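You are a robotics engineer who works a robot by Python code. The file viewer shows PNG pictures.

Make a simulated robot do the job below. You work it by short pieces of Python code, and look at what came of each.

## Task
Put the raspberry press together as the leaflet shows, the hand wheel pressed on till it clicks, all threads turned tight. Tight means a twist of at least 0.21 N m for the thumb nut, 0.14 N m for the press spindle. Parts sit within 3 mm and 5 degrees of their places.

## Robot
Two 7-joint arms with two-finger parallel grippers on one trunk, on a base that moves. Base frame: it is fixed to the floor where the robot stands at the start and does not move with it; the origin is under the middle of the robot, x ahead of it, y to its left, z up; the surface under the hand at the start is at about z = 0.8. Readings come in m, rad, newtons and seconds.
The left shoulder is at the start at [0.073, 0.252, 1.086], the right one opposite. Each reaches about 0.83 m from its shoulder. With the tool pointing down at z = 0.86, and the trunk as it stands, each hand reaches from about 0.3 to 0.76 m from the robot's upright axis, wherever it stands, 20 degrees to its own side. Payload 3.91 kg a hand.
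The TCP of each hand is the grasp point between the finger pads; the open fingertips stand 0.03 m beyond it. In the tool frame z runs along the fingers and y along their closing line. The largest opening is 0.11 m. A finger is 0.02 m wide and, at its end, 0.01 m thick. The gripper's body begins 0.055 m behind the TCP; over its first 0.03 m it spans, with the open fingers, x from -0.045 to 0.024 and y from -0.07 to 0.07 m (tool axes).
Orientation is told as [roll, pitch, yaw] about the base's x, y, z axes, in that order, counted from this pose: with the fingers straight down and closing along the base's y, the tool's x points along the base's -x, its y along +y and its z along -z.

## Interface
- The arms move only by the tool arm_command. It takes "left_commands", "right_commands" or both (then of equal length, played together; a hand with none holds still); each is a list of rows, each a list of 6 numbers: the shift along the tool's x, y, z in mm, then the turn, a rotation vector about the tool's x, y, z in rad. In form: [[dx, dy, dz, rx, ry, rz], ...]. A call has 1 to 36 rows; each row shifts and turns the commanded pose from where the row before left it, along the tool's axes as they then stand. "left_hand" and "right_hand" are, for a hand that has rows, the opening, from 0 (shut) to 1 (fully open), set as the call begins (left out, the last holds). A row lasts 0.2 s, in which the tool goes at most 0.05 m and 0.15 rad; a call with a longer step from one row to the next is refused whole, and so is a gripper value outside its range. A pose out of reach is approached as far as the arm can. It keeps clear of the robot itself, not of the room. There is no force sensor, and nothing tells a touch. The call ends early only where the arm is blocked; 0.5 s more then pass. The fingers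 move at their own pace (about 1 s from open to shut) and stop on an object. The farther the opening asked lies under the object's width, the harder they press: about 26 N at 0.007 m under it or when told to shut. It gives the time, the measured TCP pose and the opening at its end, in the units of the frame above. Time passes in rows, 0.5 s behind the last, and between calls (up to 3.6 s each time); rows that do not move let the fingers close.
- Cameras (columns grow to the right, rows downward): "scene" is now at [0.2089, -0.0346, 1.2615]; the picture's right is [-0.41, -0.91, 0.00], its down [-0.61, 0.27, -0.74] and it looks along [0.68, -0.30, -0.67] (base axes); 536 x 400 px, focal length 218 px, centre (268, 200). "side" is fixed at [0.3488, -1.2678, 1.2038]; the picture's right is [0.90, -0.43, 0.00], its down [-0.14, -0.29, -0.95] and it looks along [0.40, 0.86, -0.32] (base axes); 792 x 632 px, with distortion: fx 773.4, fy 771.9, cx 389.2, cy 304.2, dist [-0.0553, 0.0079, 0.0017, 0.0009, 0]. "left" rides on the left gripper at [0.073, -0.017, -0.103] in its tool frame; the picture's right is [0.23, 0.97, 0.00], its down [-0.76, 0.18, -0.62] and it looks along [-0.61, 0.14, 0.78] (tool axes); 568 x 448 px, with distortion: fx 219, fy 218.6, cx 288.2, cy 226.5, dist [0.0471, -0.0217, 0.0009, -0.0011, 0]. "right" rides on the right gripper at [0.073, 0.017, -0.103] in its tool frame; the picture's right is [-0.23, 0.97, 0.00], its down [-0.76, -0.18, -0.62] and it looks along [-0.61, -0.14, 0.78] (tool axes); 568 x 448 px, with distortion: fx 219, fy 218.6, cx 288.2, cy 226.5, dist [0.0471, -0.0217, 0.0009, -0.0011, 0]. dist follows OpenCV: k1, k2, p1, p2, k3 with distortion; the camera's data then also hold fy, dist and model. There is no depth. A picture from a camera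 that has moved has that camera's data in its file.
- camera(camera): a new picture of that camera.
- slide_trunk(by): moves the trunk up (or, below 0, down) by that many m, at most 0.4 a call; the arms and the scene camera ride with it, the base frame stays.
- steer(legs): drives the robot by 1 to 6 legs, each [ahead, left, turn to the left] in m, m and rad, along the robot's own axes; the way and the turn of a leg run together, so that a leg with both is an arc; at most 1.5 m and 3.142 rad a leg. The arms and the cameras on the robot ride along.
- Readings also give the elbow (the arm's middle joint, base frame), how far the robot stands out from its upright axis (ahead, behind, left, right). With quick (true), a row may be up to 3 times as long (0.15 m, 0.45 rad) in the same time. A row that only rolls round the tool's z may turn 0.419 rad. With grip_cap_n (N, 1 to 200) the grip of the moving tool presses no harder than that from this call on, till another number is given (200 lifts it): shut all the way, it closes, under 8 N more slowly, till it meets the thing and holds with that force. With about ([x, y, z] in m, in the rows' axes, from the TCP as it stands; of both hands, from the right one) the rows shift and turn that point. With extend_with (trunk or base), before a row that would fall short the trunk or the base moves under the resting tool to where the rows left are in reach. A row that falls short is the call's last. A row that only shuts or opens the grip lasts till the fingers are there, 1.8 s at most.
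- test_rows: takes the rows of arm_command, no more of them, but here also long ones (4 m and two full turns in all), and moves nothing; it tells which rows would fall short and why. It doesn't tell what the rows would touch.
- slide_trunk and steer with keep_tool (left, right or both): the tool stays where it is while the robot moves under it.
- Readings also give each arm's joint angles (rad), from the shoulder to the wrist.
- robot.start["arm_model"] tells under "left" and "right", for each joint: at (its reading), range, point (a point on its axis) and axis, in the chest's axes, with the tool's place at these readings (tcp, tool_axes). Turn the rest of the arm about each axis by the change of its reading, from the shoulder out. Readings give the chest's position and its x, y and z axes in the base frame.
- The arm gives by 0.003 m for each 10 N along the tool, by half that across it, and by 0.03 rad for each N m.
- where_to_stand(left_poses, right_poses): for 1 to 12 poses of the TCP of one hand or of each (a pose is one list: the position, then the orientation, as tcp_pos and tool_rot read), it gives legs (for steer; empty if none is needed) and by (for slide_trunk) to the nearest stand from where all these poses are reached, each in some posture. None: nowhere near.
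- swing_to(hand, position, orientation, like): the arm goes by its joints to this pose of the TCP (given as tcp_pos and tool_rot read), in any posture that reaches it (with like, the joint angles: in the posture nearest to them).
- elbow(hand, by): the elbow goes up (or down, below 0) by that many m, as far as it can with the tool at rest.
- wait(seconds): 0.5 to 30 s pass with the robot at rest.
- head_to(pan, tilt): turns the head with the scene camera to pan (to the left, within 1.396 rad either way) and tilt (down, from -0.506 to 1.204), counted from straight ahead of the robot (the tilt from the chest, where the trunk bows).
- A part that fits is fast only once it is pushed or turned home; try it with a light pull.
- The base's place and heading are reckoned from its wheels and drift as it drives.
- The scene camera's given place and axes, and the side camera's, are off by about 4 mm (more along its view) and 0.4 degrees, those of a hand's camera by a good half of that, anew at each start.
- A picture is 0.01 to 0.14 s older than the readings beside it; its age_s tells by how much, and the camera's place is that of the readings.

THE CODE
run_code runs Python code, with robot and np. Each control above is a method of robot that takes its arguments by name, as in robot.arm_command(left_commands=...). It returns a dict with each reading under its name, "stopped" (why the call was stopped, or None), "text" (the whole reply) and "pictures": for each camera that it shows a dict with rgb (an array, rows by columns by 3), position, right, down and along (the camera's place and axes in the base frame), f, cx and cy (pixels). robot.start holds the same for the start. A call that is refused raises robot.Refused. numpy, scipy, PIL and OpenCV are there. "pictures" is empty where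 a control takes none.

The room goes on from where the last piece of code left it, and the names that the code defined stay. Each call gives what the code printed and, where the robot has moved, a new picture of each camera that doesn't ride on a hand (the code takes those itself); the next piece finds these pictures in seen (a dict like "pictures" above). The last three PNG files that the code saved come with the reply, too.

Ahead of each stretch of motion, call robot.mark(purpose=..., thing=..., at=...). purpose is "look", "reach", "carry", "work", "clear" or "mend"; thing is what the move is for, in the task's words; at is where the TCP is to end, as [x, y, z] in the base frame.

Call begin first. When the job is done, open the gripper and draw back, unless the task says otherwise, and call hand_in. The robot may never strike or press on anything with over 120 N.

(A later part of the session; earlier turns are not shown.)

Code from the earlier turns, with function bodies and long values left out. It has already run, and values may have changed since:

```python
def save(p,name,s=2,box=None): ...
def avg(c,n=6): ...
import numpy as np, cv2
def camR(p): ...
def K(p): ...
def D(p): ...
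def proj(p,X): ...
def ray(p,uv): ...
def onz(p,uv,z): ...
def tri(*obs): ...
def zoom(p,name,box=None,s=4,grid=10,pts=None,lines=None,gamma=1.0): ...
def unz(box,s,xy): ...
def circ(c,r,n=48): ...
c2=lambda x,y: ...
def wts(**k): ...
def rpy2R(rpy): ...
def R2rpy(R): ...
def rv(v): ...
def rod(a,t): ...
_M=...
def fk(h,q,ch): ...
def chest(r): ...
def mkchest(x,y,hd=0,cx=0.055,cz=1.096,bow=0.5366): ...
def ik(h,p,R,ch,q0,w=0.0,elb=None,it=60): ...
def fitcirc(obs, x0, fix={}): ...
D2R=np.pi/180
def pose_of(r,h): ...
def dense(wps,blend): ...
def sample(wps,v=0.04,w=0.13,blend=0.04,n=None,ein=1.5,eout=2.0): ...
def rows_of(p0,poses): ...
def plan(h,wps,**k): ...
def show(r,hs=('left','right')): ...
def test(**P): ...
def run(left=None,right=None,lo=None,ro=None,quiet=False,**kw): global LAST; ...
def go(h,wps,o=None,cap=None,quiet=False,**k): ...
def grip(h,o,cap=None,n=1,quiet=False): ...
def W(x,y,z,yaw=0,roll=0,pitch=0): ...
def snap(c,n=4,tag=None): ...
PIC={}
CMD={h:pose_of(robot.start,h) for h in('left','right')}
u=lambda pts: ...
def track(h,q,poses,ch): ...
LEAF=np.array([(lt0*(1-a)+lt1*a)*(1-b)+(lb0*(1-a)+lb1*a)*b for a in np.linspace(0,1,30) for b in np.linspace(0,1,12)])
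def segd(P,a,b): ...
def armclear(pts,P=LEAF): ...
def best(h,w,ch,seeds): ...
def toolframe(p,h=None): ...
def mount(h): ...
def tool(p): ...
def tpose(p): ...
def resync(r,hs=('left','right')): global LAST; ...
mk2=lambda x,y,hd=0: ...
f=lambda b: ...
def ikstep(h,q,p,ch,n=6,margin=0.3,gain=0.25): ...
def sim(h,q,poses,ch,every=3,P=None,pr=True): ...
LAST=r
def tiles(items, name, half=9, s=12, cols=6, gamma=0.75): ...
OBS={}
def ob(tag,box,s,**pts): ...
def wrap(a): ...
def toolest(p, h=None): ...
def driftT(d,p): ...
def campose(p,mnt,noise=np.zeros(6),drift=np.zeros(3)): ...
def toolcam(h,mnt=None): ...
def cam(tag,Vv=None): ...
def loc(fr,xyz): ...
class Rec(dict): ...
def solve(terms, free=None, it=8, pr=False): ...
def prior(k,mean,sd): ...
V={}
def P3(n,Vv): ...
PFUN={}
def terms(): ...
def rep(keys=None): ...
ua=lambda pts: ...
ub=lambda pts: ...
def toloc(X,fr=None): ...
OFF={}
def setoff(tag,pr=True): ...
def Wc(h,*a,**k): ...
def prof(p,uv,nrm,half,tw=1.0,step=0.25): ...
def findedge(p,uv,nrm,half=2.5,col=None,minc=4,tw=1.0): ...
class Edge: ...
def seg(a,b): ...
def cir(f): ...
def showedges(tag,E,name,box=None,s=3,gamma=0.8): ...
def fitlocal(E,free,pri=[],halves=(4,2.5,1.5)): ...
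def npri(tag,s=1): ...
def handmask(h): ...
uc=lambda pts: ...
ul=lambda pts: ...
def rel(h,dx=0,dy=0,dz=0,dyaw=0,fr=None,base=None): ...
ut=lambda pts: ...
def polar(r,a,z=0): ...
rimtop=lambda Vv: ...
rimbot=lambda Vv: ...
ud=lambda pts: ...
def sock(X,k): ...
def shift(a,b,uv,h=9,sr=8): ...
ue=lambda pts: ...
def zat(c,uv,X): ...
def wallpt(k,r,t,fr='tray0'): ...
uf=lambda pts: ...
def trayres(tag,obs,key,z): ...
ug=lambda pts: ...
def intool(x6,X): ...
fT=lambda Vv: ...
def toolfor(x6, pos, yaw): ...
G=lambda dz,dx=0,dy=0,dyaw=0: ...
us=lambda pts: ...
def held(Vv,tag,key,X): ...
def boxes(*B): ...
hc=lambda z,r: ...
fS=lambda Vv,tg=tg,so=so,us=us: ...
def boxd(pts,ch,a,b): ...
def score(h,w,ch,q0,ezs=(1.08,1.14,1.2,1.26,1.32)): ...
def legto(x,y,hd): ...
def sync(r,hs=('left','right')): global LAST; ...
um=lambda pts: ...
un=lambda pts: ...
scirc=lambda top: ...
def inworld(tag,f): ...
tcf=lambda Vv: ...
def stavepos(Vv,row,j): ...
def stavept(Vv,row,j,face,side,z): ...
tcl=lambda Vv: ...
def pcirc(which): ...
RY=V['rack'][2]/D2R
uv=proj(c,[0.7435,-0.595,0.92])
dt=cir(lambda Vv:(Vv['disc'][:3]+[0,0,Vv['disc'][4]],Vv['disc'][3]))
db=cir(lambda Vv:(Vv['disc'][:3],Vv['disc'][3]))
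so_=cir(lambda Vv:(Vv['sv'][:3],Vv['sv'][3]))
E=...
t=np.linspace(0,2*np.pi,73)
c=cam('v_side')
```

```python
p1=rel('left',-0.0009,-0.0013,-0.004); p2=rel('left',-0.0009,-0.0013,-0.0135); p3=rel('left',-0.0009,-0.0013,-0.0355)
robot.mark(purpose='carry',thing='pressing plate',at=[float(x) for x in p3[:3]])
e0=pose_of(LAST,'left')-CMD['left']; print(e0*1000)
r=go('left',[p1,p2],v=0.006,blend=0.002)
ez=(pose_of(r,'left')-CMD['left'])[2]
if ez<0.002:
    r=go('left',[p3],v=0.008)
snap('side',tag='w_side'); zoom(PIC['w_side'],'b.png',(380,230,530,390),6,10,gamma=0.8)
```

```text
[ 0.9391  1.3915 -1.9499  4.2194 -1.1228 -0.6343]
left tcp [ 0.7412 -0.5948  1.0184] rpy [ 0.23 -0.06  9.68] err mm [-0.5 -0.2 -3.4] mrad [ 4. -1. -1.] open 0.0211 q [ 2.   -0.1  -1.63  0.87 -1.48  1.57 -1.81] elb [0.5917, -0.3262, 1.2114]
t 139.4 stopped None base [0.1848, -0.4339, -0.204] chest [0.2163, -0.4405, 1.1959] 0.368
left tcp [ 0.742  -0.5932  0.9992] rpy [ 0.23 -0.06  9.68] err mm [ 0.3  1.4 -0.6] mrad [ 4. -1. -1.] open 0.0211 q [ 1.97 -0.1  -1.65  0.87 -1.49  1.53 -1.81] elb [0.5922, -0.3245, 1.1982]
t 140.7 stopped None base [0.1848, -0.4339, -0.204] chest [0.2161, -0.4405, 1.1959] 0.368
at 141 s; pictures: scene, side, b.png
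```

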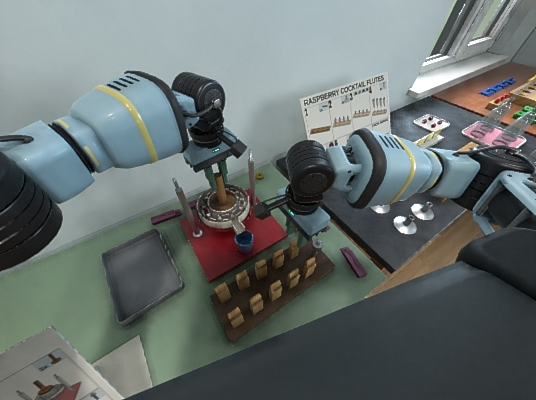

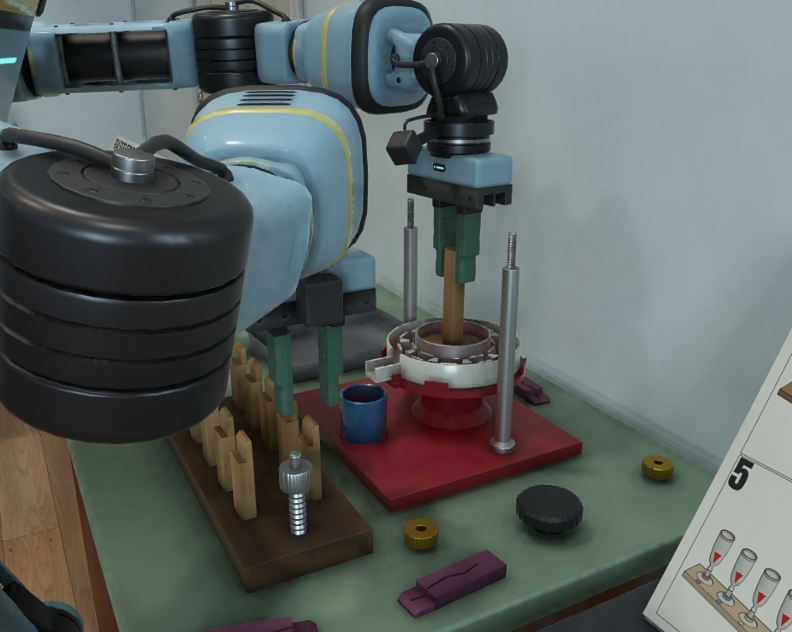

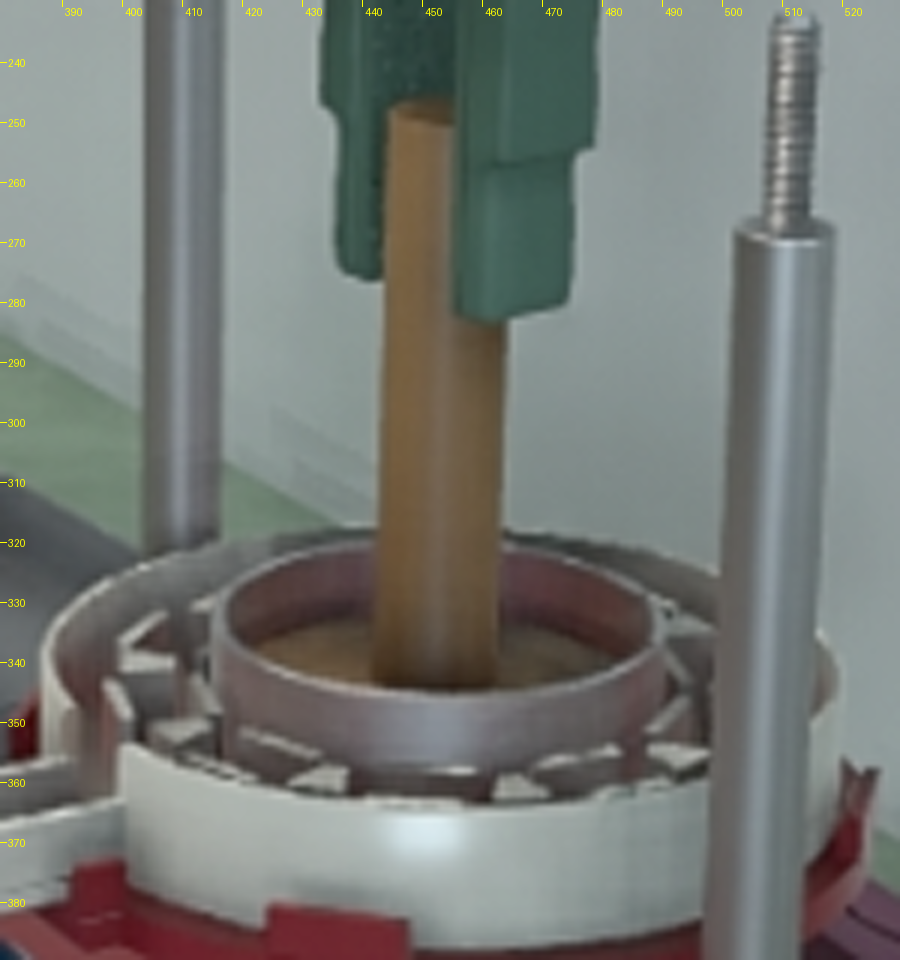

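```python
c=cam('w_side'); print('stem top z',zat(c,unz((380,230),6,(425,108)),[0.743,-0.595,1.0]))
snap('right',tag='w_right'); V['n_w_right']=np.zeros(6)
c=cam('w_right')
def stavelines(pos,yaw,zs,zt,zb):
    L=[]; R=rv([0,0,yaw]); P=lambda x,y,z:np.r_[pos[:2],0]+R@[x,y,z]
    L.append([P(0,-.012,zt),P(.006,-.012,zt),P(.006,.012,zt),P(0,.012,zt),P(0,-.012,zt)])
    L.append([P(0,-.012,zs),P(-.006,-.012,zs),P(-.006,.012,zs),P(0,.012,zs)])
    L.append([P(.006,-.012,zb),P(-.006,-.012,zb),P(-.006,.012,zb),P(.006,.012,zb),P(.006,-.012,zb)])
    return [np.array(l) for l in L]
print(stavepos(V,0,0),stavepos(V,1,0)) if False else None
print([k for k in PFUN][:60])
print([k for k in OBS if k[0][:2] in('s2','v_','u_')][:80], list(PIC))
```

```text
stem top z (np.float64(0.84), np.float64(140.62))
['t0i0', 't0o0', 't0i1', 't0o1', 't0i2', 't0o2', 't0i3', 't0o3', 't0i4', 't0o4', 't0i5', 't0o5', 't0i6', 't0o6', 't0i7', 't0o7', 't0i8', 't0o8', 't0i9', 't0o9', 'ti0', 'to0', 'ti1', 'to1', 'ti2', 'to2', 'ti3', 'to3', 'ti4', 'to4', 'ti5', 'to5', 'ti6', 'to6', 'ti7', 'to7', 'ti8', 'to8', 'ti9', 'to9', 'F0oL', 'F0tL', 'F0iL', 'F0oR', 'F0tR', 'F0iR', 'F1oL', 'F1tL', 'F1iL', 'F1oR', 'F1tR', 'F1iR', 'F2oL', 'F2tL', 'F2iL', 'F2oR', 'F2tR', 'F2iR', 'F3oL', 'F3tL']
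[('s2_right', 'to0'), ('s2_right', 'to1'), ('s2_right', 'to2'), ('s2_right', 'to3'), ('s2_right', 'to4'), ('s2_right', 'to6'), ('s2_right', 'to7'), ('s2_right', 'to9'), ('s2_right', 'ti0'), ('s2_right', 'ti1'), ('s2_right', 'ti2'), ('s2_right', 'ti3'), ('s2_right', 'ti4'), ('s2_right', 'ti5'), ('s2_right', 'ti6'), ('s2_right', 'ti7'), ('s2_right', 'ti9'), ('s2_right', 'baseBL'), ('s2_left', 'baseBL'), ('s2_left', 'beamF'), ('s2_left', 'beamB'), ('s2_left', 'bush'), ('v_left', 'to0'), ('v_left', 'to1'), ('v_left', 'to2'), ('v_left', 'to3'), ('v_left', 'to9'), ('v_left', 'to8'), ('v_left', 'ti0'), ('v_left', 'baseBR'), ('v_left', 'baseBL')] ['s0_scene', 's0_side', 's0_left', 's0_right', 'a_left', 'a_right', 'a_side', 'cup_grip', 'cup_grip_side', 'cup_up', 'l_up', 's1_left', 's1_right', 's1_scene', 's1_side', 'b_left', 'b_right', 'b_side', 'c_left', 'c_right', 'c_side', 'd_left', 'd_right', 'd_side', 'd_scene', 'e_right0', 'e_right', 'e_side', 'f_right', 'f_side', 'g_right0', 'g_right', 'g_side', 'g_scene', 'h_right', 'h_side', 'i_right', 'i_side', 'j_right', 'j_side', 'k_right', 'k_side', 'k_scene', 's2_left', 's2_right', 's2_scene', 's2_side', 'm_right', 'm_side', 'm_scene', 'n_right', 'o_right', 'p_right', 'p_side', 'q_right', 'q_side', 'r_right', 'r_side', 't_right', 't_side', 'u_right', 'u_side', 'v_left', 'v_right', 'v_side', 'v_scene', 'w_side', 'w_right']
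at 141 s; pictures: none, as the robot has not moved
```

```python
def zat(c,uv,X):
    zs=np.linspace(0.78,1.15,3701); d=np.linalg.norm(proj(c,np.c_[0*zs+X[0],0*zs+X[1],zs])-uv,axis=1); k=int(np.argmin(d)); return round(float(zs[k]),4),round(float(d[k]),2)
c=cam('w_side'); print('stem top z',zat(c,unz((380,230),6,(435,110)),[0.743,-0.595,1.0]))
c=cam('w_right'); L=[]
for row in 'BF':
    for j in range(3): L+=[proj(c,l) for l in stavelines(stavepos(V,row,j),V['rack'][2],0.8743,0.8927,0.8206)]
zoom(PIC['w_right'],'a.png',(160,50,340,240),6,10,gamma=0.7,lines=L)
zoom(PIC['w_right'],'b.png',(160,50,340,240),6,10,gamma=0.7)
c=cam('w_side'); L=[]
for row in 'BF':
    for j in range(1): L+=[proj(c,l) for l in stavelines(stavepos(V,row,j),V['rack'][2],0.8743,0.8927,0.8206)]
zoom(PIC['w_side'],'c.png',(190,370,350,540),6,10,gamma=0.7,lines=L)
print(cam('w_right')['tool'][0],CMD['right'])
```

```text
stem top z (0.9993, 2.64)
[ 0.5417 -0.697   0.9366] [ 0.5384 -0.6946  0.9365 -0.001   0.001  -1.5257]
at 141 s; pictures: a.png, b.png, c.png
```

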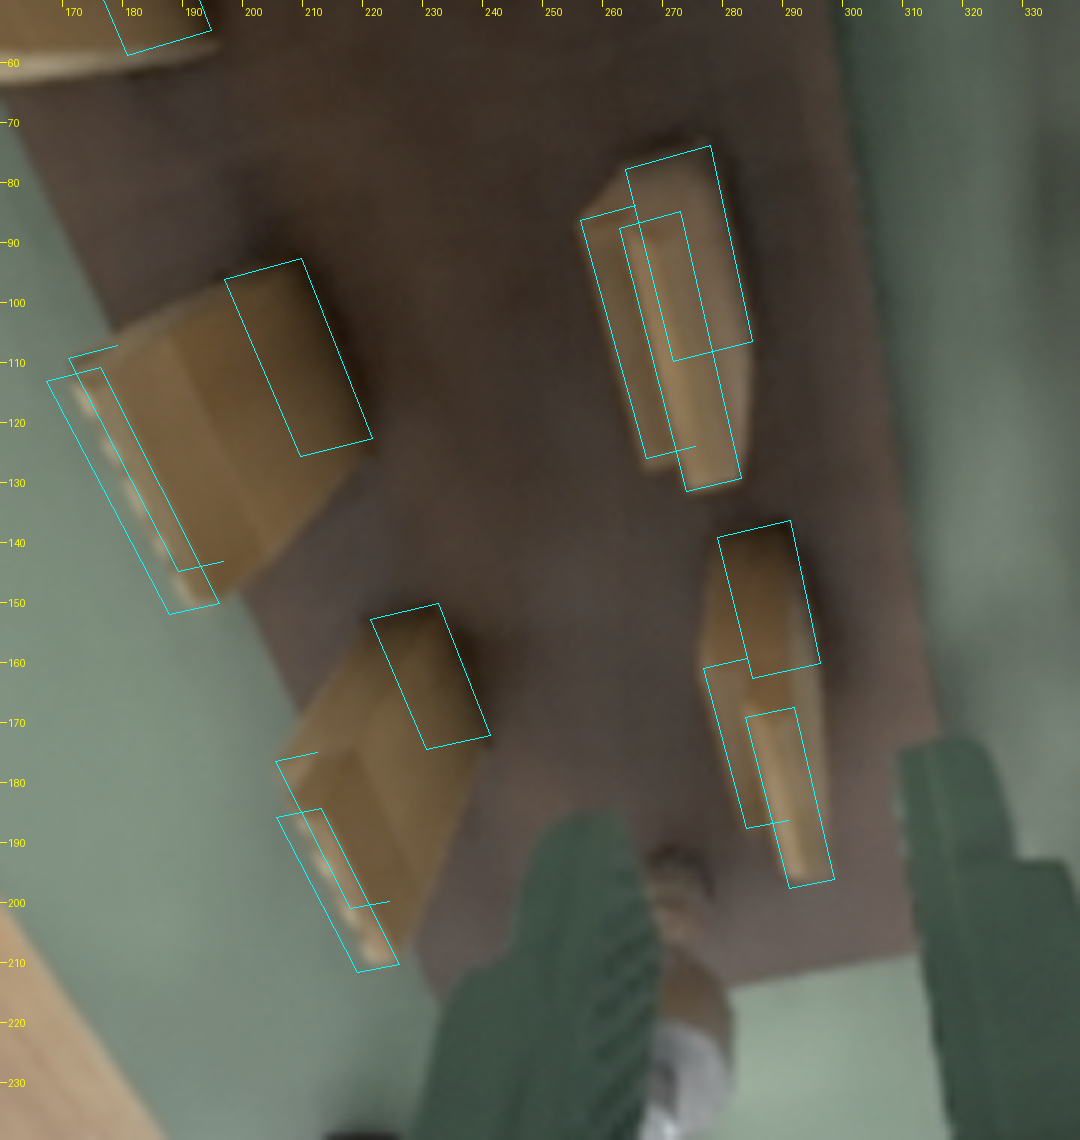

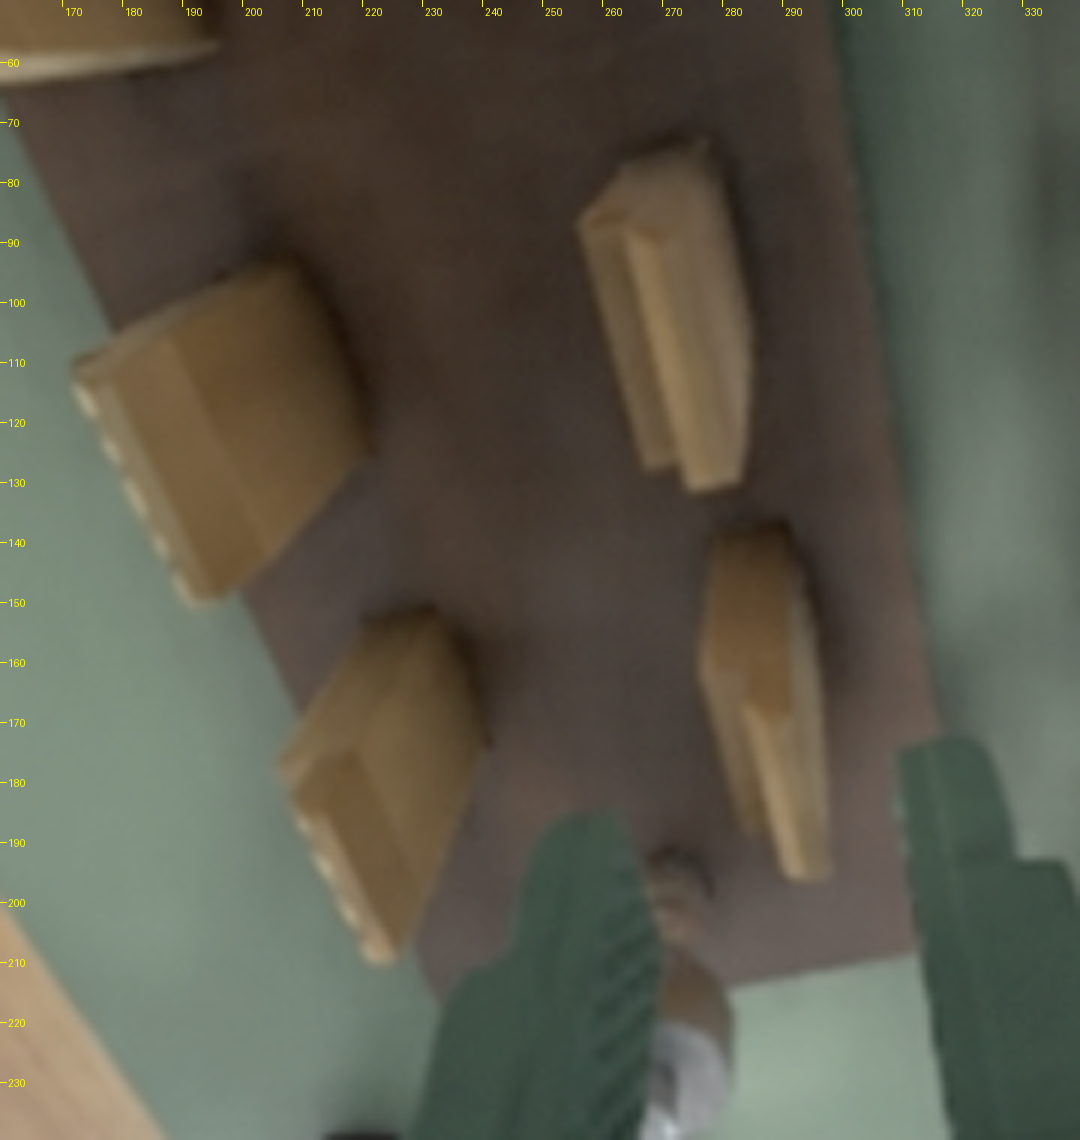

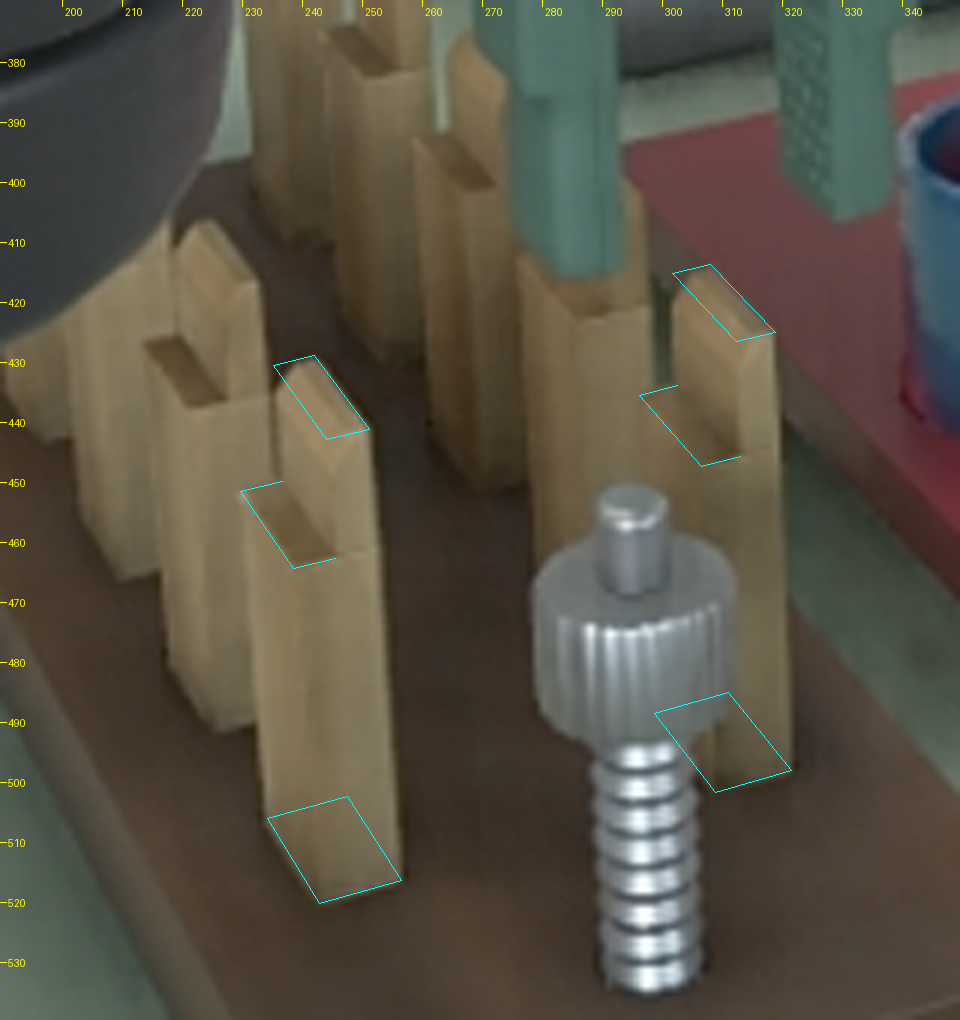

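```python
ch=chest(LAST); qL=np.array(LAST['left_joint angles']); qR=np.array(LAST['right_joint angles'])
print(_M['left']['lo'],_M['left']['hi']); print(fk('left',qL,ch)[2].round(3))
for name,(x,y,z) in dict(hoop=(0.651,0.14,0.83),hoopup=(0.651,0.14,1.10),beam=(0.714,0.024,0.835),beamup=(0.714,0.024,1.1),park=(0.70,-0.25,1.10),park2=(0.72,-0.33,1.05),presstop=(0.7435,-0.595,1.07)).items():
    print(name,[(yw,score('left',W(x,y,z,yw),ch,qL,ezs=(1.14,1.2,1.26,1.32,1.38,1.44))) for yw in (0,90,180)])
print(LEAF.shape,LEAF[:6],LEAF[-6:])
```

```text
[-1.1519 -0.4014 -2.5656  0.0349 -2.8623 -2.0071 -3.002 ] [2.9671 2.5656 2.5656 2.5133 2.8623 2.0071 3.002 ]
[[ 0.271 -0.266  1.189]
 [ 0.285 -0.197  1.189]
 [ 0.38  -0.227  1.192]
 [ 0.594 -0.323  1.198]
 [ 0.66  -0.402  1.197]
 [ 0.743 -0.594  1.189]
 [ 0.743 -0.594  1.134]]
hoop [(0, (-1,)), (90, (-0.16, 0.03, 0.359, -0.033, 1.18)), (180, (-0.16, 0.03, 0.359, -0.033, 1.18))]
hoopup [(0, (-1,)), (90, (0.41, 0.41, 0.318, 0.181, 1.36)), (180, (0.42, 0.42, 0.319, 0.18, 1.36))]
beam [(0, (0.06, 0.14, 0.339, 0.013, 1.2)), (90, (0.06, 0.14, 0.339, 0.013, 1.2)), (180, (0.06, 0.15, 0.339, 0.012, 1.2))]
beamup [(0, (0.15, 0.15, 0.346, 0.079, 1.2)), (90, (0.15, 0.15, 0.346, 0.079, 1.2)), (180, (0.15, 0.15, 0.346, 0.08, 1.2))]
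park [(0, (0.36, 0.36, 0.223, 0.106, 1.26)), (90, (0.36, 0.36, 0.223, 0.106, 1.26)), (180, (0.36, 0.36, 0.223, 0.106, 1.26))]
park2 [(0, (0.5, 0.52, 0.211, 0.099, 1.26)), (90, (0.5, 0.52, 0.211, 0.099, 1.26)), (180, (0.5, 0.52, 0.211, 0.099, 1.26))]
presstop [(0, (0.27, 0.27, 0.113, 0.101, 1.26)), (90, (0.27, 0.27, 0.113, 0.101, 1.26)), (180, (0.27, 0.27, 0.113, 0.101, 1.26))]
(360, 3) [[ 0.522  -0.307   1.064 ]
 [ 0.5085 -0.3076  1.04  ]
 [ 0.4951 -0.3083  1.016 ]
 [ 0.4816 -0.3089  0.992 ]
 [ 0.4682 -0.3095  0.968 ]
 [ 0.4547 -0.3102  0.944 ]] [[0.4183 0.1111 0.92  ]
 [0.4048 0.1103 0.896 ]
 [0.3914 0.1095 0.872 ]
 [0.3779 0.1086 0.848 ]
 [0.3645 0.1078 0.824 ]
 [0.351  0.107  0.8   ]]
at 141 s; pictures: none, as the robot has not moved
```

```python
pk=W(0.70,-0.30,1.10,20)
P=plan('left',[rel('left',dz=0.095),pk],v=0.035,blend=0.03)
sim('left',qL,P,ch,every=4); test(left=P)
print(np.round(P[:,:3],3))
```

```text
3 [ 0.738 -0.569  1.095] 11 q [ 2.12 -0.01 -1.57  0.97 -1.42  1.67 -1.76] elb [ 0.598 -0.296  1.25 ] err 0.0 clear 0.167
  7 [ 0.719 -0.434  1.098] 15 q [ 2.14  0.44 -1.56  1.53 -1.39  1.67 -1.57] elb [ 0.609 -0.148  1.251] err 0.0 clear 0.166
  11 [ 0.701 -0.308  1.1  ] 20 q [ 2.16  0.8  -1.55  1.81 -1.38  1.7  -1.57] elb [ 0.57  -0.033  1.244] err 0.0 clear 0.165
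  12 [ 0.7 -0.3  1.1] 20 q [ 2.16  0.83 -1.55  1.82 -1.38  1.71 -1.58] elb [ 0.566 -0.026  1.243] err 0.0 clear 0.165
  min clear 0.137 max err 0.0
left 13 every row is in reach
[[ 0.742 -0.595  1.011]
 [ 0.742 -0.595  1.042]
 [ 0.741 -0.593  1.076]
 [ 0.738 -0.569  1.095]
 [ 0.733 -0.535  1.096]
 [ 0.728 -0.501  1.096]
 [ 0.724 -0.468  1.097]
 [ 0.719 -0.434  1.098]
 [ 0.714 -0.401  1.098]
 [ 0.709 -0.367  1.099]
 [ 0.705 -0.334  1.099]
 [ 0.701 -0.308  1.1  ]
 [ 0.7   -0.3    1.1  ]]
at 141 s; pictures: scene, side
```

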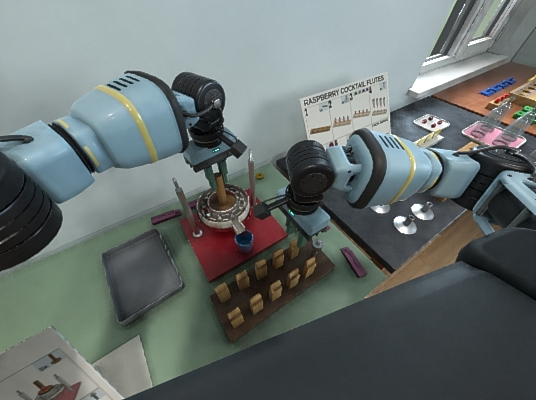

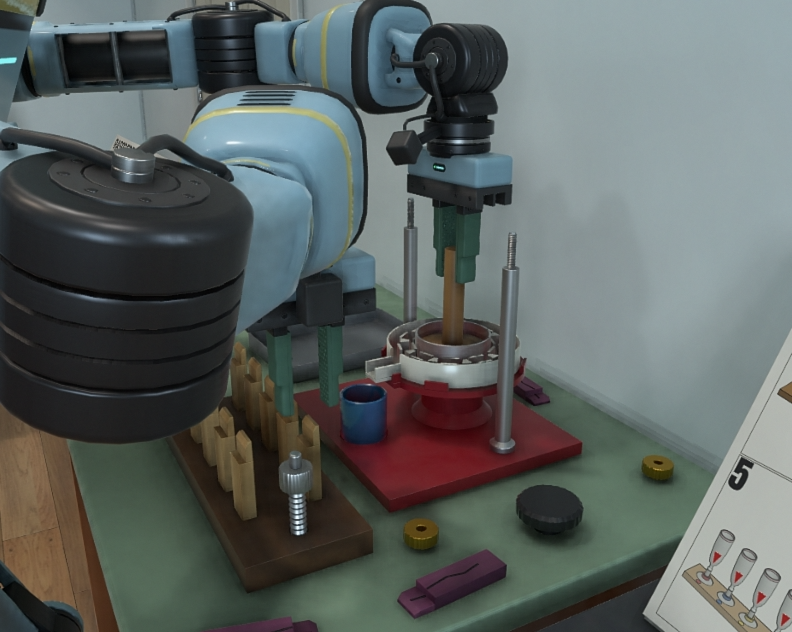

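```python
robot.mark(purpose='clear',thing='pressing plate',at=[0.70,-0.30,1.10])
r=grip('left',0.045,cap=200,quiet=True); print(r['left_opening'])
r=run(left=P)
OFF['right']=np.array([0.003,-0.0026,0.0,0.001,-0.001,0.004])
b=stavepos(V,'B',0); g=Wc('right',b[0],b[1],0.892,RY-90); print(g,CMD['right'])
robot.mark(purpose='reach',thing='stave',at=[float(b[0]),float(b[1]),0.892])
r=go('right',[g],v=0.02)
snap('right',tag='x_right0')
r=grip('right',0.0)
snap('right',tag='x_right'); snap('side',tag='x_side')
zoom(PIC['x_right'],'a.png',(200,110,380,280),6,10,gamma=0.7)
zoom(PIC['x_side'],'b.png',(220,330,380,530),5,10,gamma=0.7)
```

```text
0.0451
left tcp [ 0.7004 -0.2982  1.0988] rpy [-0.06 -0.11 20.11] err mm [ 0.4  1.8 -1.2] mrad [-1. -2.  2.] open 0.0451 q [ 2.15  0.83 -1.56  1.83 -1.39  1.7  -1.58] elb [0.5633, -0.0209, 1.2441]
t 144.4 stopped None base [0.1848, -0.4339, -0.204] chest [0.2146, -0.4403, 1.1988] 0.364
[ 0.5379 -0.695   0.892  -0.001   0.001  -1.5267] [ 0.5384 -0.6946  0.9365 -0.001   0.001  -1.5257]
right tcp [ 0.5367 -0.6958  0.8921] rpy [  0.     0.06 -87.55] err mm [-1.2 -0.8  0.1] mrad [ 1.  0. -1.] open 0.0301 q [ 1.51  0.8  -1.42  2.1   1.24 -1.58  2.6 ] elb [0.3653, -0.951, 1.091]
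t 145.6 stopped None base [0.1848, -0.4339, -0.204] chest [0.2146, -0.4403, 1.1988] 0.364
right tcp [ 0.5367 -0.6957  0.892 ] rpy [ -0.11   0.06 -87.55] err mm [-1.2 -0.7  0. ] mrad [-1.  0. -1.] open 0.0113 q [ 1.51  0.8  -1.42  2.1   1.24 -1.58  2.6 ] elb [0.3653, -0.951, 1.091]
t 146.4 stopped None base [0.1848, -0.4339, -0.204] chest [0.2146, -0.4402, 1.1988] 0.364
at 146 s; pictures: scene, side, a.png, b.png
```

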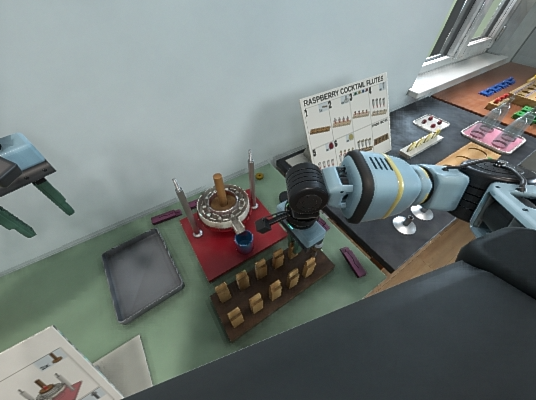

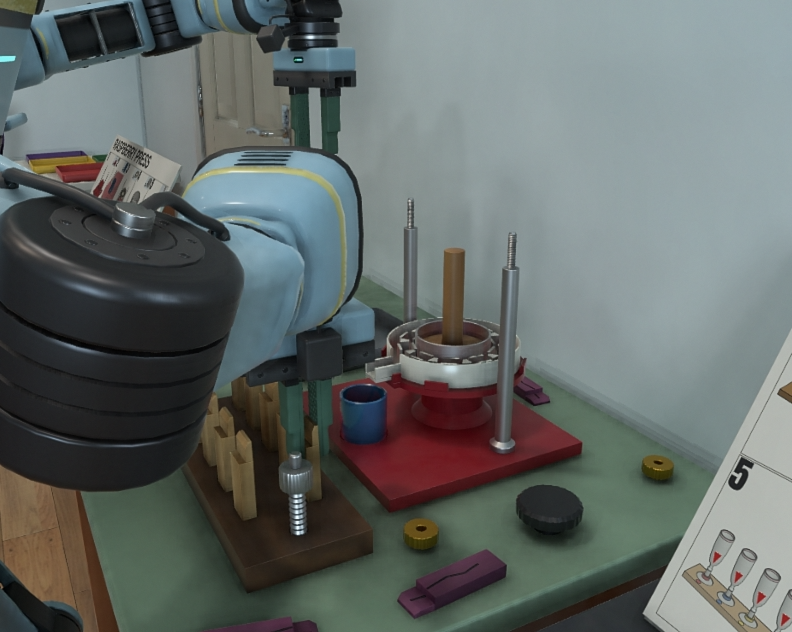

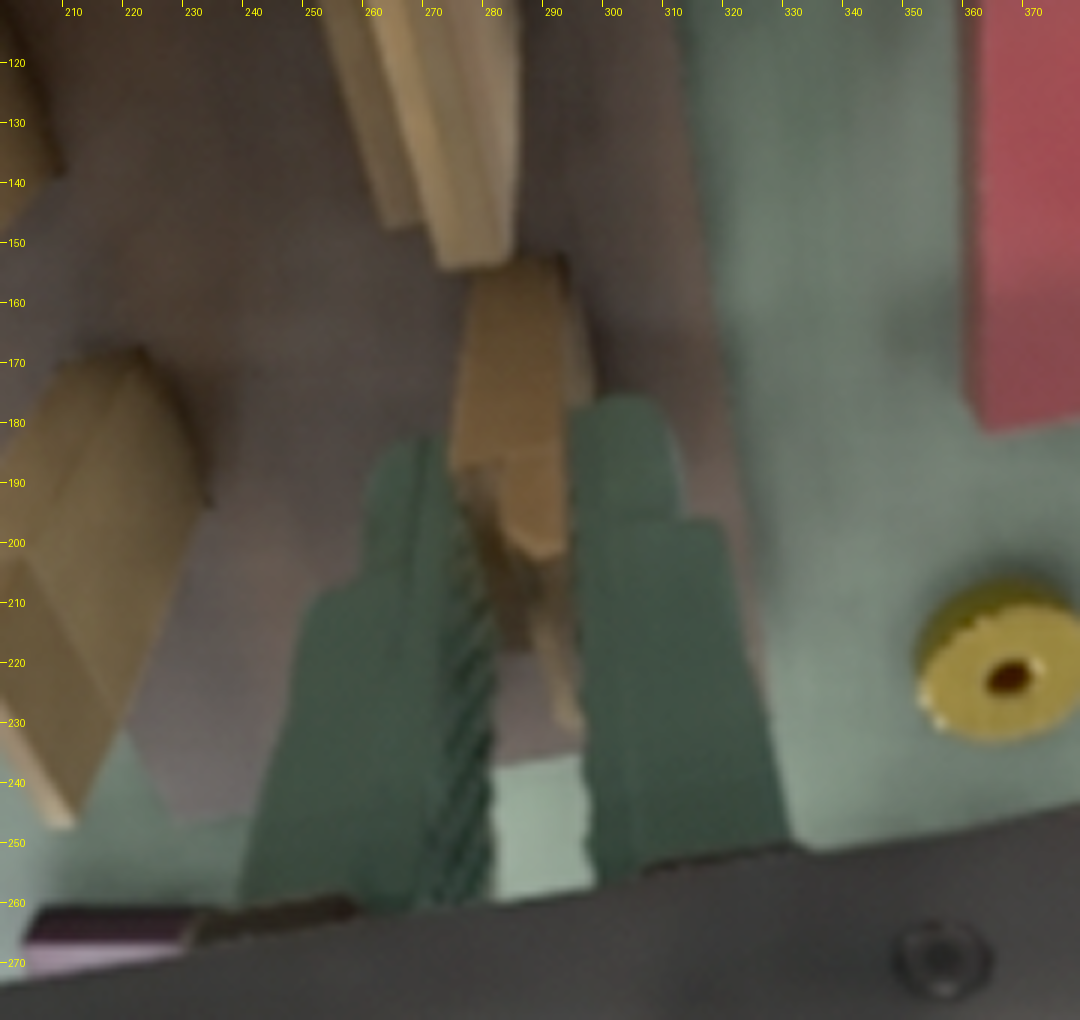

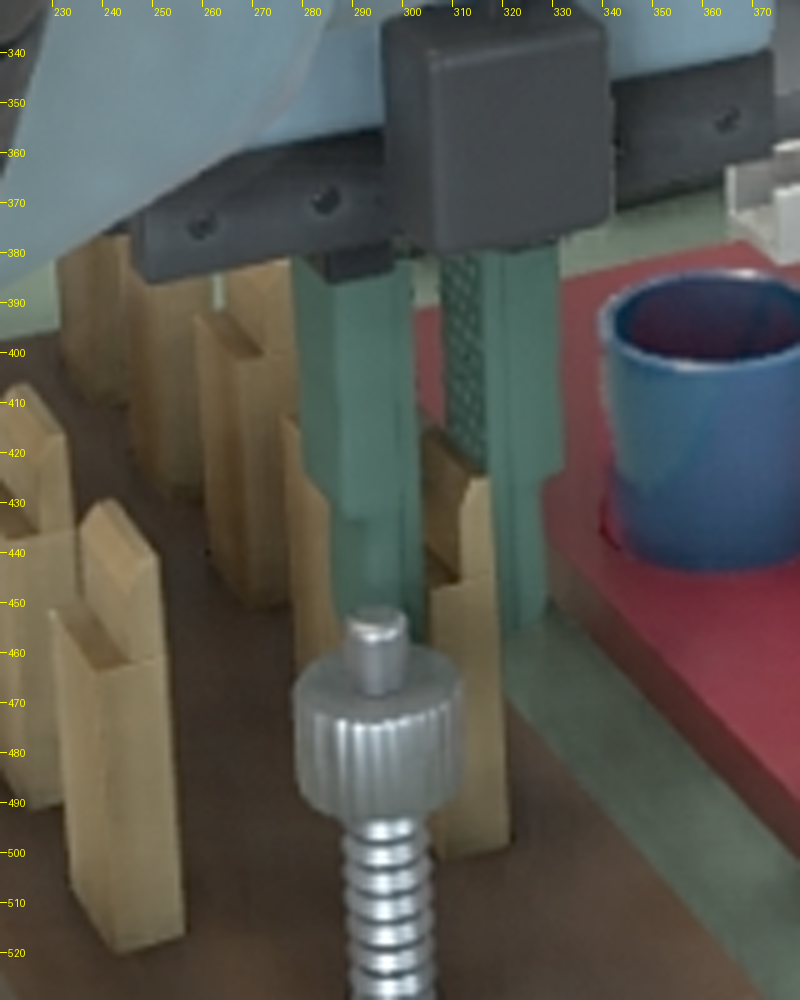

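```python
RS=0.0507
def saz(k): return V['tray'][2]+(18+36*k)*D2R
def spos(k): return V['tray'][:2]+RS*np.array([np.cos(saz(k)),np.sin(saz(k))])
def boxpts(x0,x1,y0,y1,z0,z1,st=0.004):
    g=[np.linspace(a,b,max(2,int(np.ceil((b-a)/st))+1)) for a,b in((x0,x1),(y0,y1),(z0,z1))]
    X=np.stack(np.meshgrid(*g,indexing='ij'),-1); m=np.zeros(X.shape[:3],bool); m[[0,-1]]=True; m[:,[0,-1]]=True; m[:,:,[0,-1]]=True
    return X[m]
def handpts(h,o):
    s=1 if h=='right' else -1; a=o/2
    return dict(tips=np.r_[boxpts(-.01,.01,a,a+.01,0,.03),boxpts(-.01,.01,-a-.01,-a,0,.03)],
      fing=np.r_[boxpts(-.012,.012,a,a+.017,-.06,0.004),boxpts(-.012,.012,-a-.017,-a,-.06,0.004)],
      body=boxpts(-.045,.024,-.066,.066,-.13,-.058,.006), cam=boxpts(.05,.096,s*.017-.022,s*.017+.022,-.13,-.08,.006))
def dcyl(X,c,r,z0,z1,r0=0):
    rr=np.hypot(X[:,0]-c[0],X[:,1]-c[1]); a=np.maximum(rr-r,r0-rr if r0 else -9); b=np.maximum(z0-X[:,2],X[:,2]-z1)
    return np.hypot(np.maximum(a,0),np.maximum(b,0))+np.minimum(np.maximum(a,b),0)
def dbox(X,c,yaw,hx,hy,z0,z1):
    Y=(X-np.r_[c[:2],(z0+z1)/2])@rv([0,0,yaw]); d=np.abs(Y)-[hx,hy,(z1-z0)/2]
    return np.linalg.norm(np.maximum(d,0),axis=1)+np.minimum(d.max(1),0)
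PLACED=[]; TAKEN=[('B',0)]; SLEN=0.094
def obstacles():
    O={}
    for n in('postL','postR'):
        c=P3(n,V); O[n]=lambda X,c=c:np.minimum(dcyl(X,c,.008,.81,1.002),dcyl(X,c,.004,1.0,1.036))
    t=V['tray']; O['stem']=lambda X:dcyl(X,t,.0107,.88,0.999); O['sieve']=lambda X:dcyl(X,t,.0403,.88,.908); O['tray']=lambda X:dcyl(X,t,.073,.81,.897)
    O['spout']=lambda X:dbox(X,loc(V['press'],[-.085,0,0]),V['press'][2],.025,.012,.87,.897); O['cup']=lambda X:dcyl(X,loc(V['press'],[-.108,0,0]),.022,.81,.859)
    O['rack']=lambda X:dbox(X,V['rack'],V['rack'][2],.0544,.152,.79,.8206)
    O['spindle']=lambda X:np.minimum(dcyl(X,(0.5134,-0.748),.0135,.81,.882),dcyl(X,(0.5134,-0.748),.005,.81,.893))
    for row in 'BF':
        for j in range(5):
            if (row,j) not in TAKEN: O[row+str(j)]=lambda X,c=stavepos(V,row,j):dbox(X,c,V['rack'][2],.006,.012,.81,.893)
    for k in PLACED: O['s%d'%k]=lambda X,k=k:dbox(X,spos(k),saz(k),.006,.012,.88,.8798+SLEN)
    return O
def clear(h,poses,o,extra=None,skip=(),lim=0.02,O=None,start=None):
    H=handpts(h,o); H.update(extra or {}); O=O or obstacles(); out={}
    poses=np.array([CMD[h] if start is None else start]+list(poses)); poses=np.array([a+(b-a)*f for a,b in zip(poses[:-1],poses[1:]) for f in(.34,.67,1)])+OFF[h]
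    for i,p in enumerate(poses):
        R=rpy2R(p[3:])
        for n,Xh in H.items():
            X=p[:3]+Xh@R.T
            for m,f in O.items():
                if (n,m) in skip: continue
                d=f(X).min()
                if d<lim and d<out.get((n,m),(9,))[0]: out[(n,m)]=(d,i//3)
    print('  clearances mm(row):',', '.join('%s-%s %.0f(%d)'%(n,m,d*1000,i) for (n,m),(d,i) in sorted(out.items(),key=lambda t:t[1][0])))
def yawpath(pts,y0,y1,i0=1,i1=None):
    pts=np.array(pts,float); i1=len(pts)-1 if i1 is None else i1
    s=np.r_[0,np.cumsum(np.linalg.norm(np.diff(pts,axis=0),axis=1))]; f=np.clip((s-s[i0])/(s[i1]-s[i0]),0,1)
    return [W(*p,y0+(y1-y0)*a) for p,a in zip(pts,f)]
OFFP=np.array([0.0025,-0.003,-0.001,0.001,-0.001,0.004])
k=4; s=spos(k); y0=CMD['right'][5]/D2R; y1=wrap(saz(k)+np.pi/2)/D2R; print(s,y1)
c0=CMD['right'][:3]; tgt=np.r_[s,0.996]-OFFP[:3]
pts=[c0,c0+[0,0,0.04],[0.565,-0.69,1.012],[0.745,-0.643,1.022],[tgt[0]-0.004,tgt[1]-0.008,1.02],tgt]
wp=yawpath(pts,y0,y1-0.23,1,4)
for w_ in wp: w_[3:5]=CMD['right'][3:5]
P=plan('right',wp[1:],v=0.035,w=0.14,blend=[0.01,0.06,0.04,0.012])
stv={'stave':boxpts(-.012,.012,-.006,.006,0,0.093)}
clear('right',P,0.012,stv,skip=[('stave','rack')]); qR=np.array(LAST['right_joint angles']); sim('right',qR,P,chest(LAST),every=5); test(right=P); print(len(P)); print(np.c_[P[:,:3],P[:,5]/D2R].round(3))
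```

```text
[ 0.7926 -0.6082] 74.63879130626682
  clearances mm(row): stave-sieve 5(23), stave-tray 7(23), tips-stem 14(20), fing-postR 14(18), fing-stem 16(22), tips-postR 18(18)
  4 [ 0.554 -0.692  0.979] -62 q [ 1.68  0.77 -1.35  2.09  1.44 -1.7   2.18] elb [ 0.387 -0.949  1.134] err 0.0 clear 0.4
  9 [ 0.607 -0.679  1.014] -23 q [ 1.8   0.65 -1.36  1.88  1.5  -1.72  1.42] elb [ 0.422 -0.922  1.159] err 0.0 clear 0.406
  14 [ 0.682 -0.66   1.018] 16 q [ 1.85  0.46 -1.4   1.55  1.49 -1.7   0.59] elb [ 0.462 -0.873  1.171] err 0.0 clear 0.413
  19 [ 0.754 -0.635  1.021] 55 q [ 1.9   0.23 -1.43  1.12  1.48 -1.67 -0.28] elb [ 0.497 -0.803  1.183] err 0.0 clear 0.427
  23 [ 0.79  -0.605  0.997] 74 q [ 1.88  0.04 -1.46  0.79  1.46 -1.61 -0.75] elb [ 0.513 -0.74   1.178] err 0.0 clear 0.404
  min clear 0.39 max err 0.0
right 24 every row is in reach
24
[[  0.538  -0.695   0.903 -87.473]
 [  0.539  -0.695   0.934 -85.609]
 [  0.544  -0.694   0.95  -77.802]
 [  0.549  -0.693   0.965 -69.996]
 [  0.554  -0.692   0.979 -62.19 ]
 [  0.562  -0.69    0.99  -54.384]
 [  0.571  -0.688   0.999 -46.577]
 [  0.582  -0.685   1.006 -38.771]
 [  0.594  -0.682   1.011 -30.965]
 [  0.607  -0.679   1.014 -23.159]
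 [  0.622  -0.675   1.015 -15.353]
 [  0.637  -0.671   1.016  -7.546]
 [  0.652  -0.667   1.017   0.26 ]
 [  0.667  -0.663   1.018   8.066]
 [  0.682  -0.66    1.018  15.872]
 [  0.697  -0.656   1.019  23.678]
 [  0.712  -0.652   1.02   31.485]
 [  0.726  -0.647   1.021  39.291]
 [  0.741  -0.642   1.021  47.097]
 [  0.754  -0.635   1.021  54.903]
 [  0.767  -0.627   1.021  62.71 ]
 [  0.78   -0.618   1.02   70.516]
 [  0.789  -0.608   1.005  74.409]
 [  0.79   -0.605   0.997  74.409]]
at 146 s; pictures: scene, side
```

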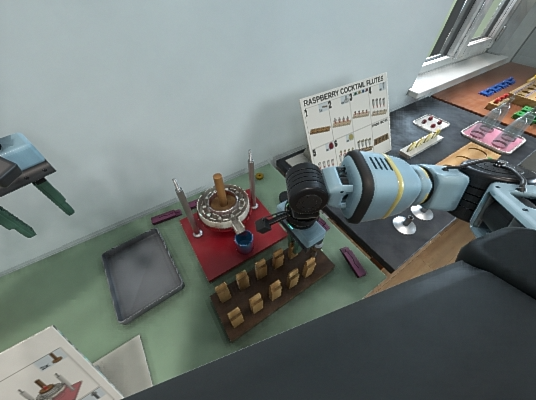

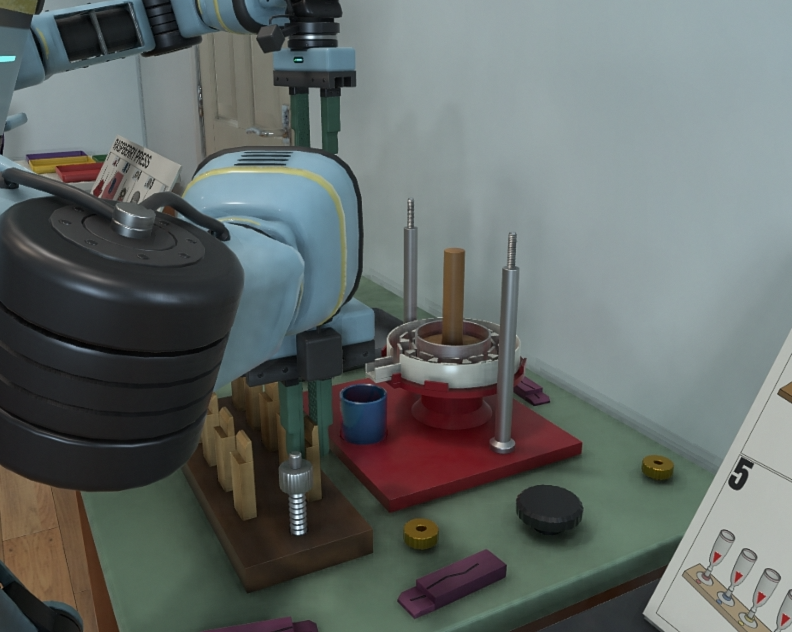

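```python
robot.mark(purpose='carry',thing='stave',at=[float(s[0]),float(s[1]),0.97])
r=run(right=P)
snap('right',tag='y_right'); snap('side',tag='y_side')
zoom(PIC['y_right'],'a.png',(200,70,380,260),6,10,gamma=0.7)
zoom(PIC['y_side'],'b.png',(400,200,540,380),6,10,gamma=0.7)
```

```text
right tcp [ 0.7898 -0.6052  0.999 ] rpy [-0.17 -0.06 74.26] err mm [-0.3  0.   2. ] mrad [-2. -2. -3.] open 0.0113 q [ 1.87  0.05 -1.41  0.82  1.42 -1.63 -0.74] elb [0.515, -0.7452, 1.1747]
t 151.7 stopped None base [0.1848, -0.4339, -0.204] chest [0.2157, -0.4416, 1.1968] 0.366
at 152 s; pictures: scene, side, a.png, b.png
```

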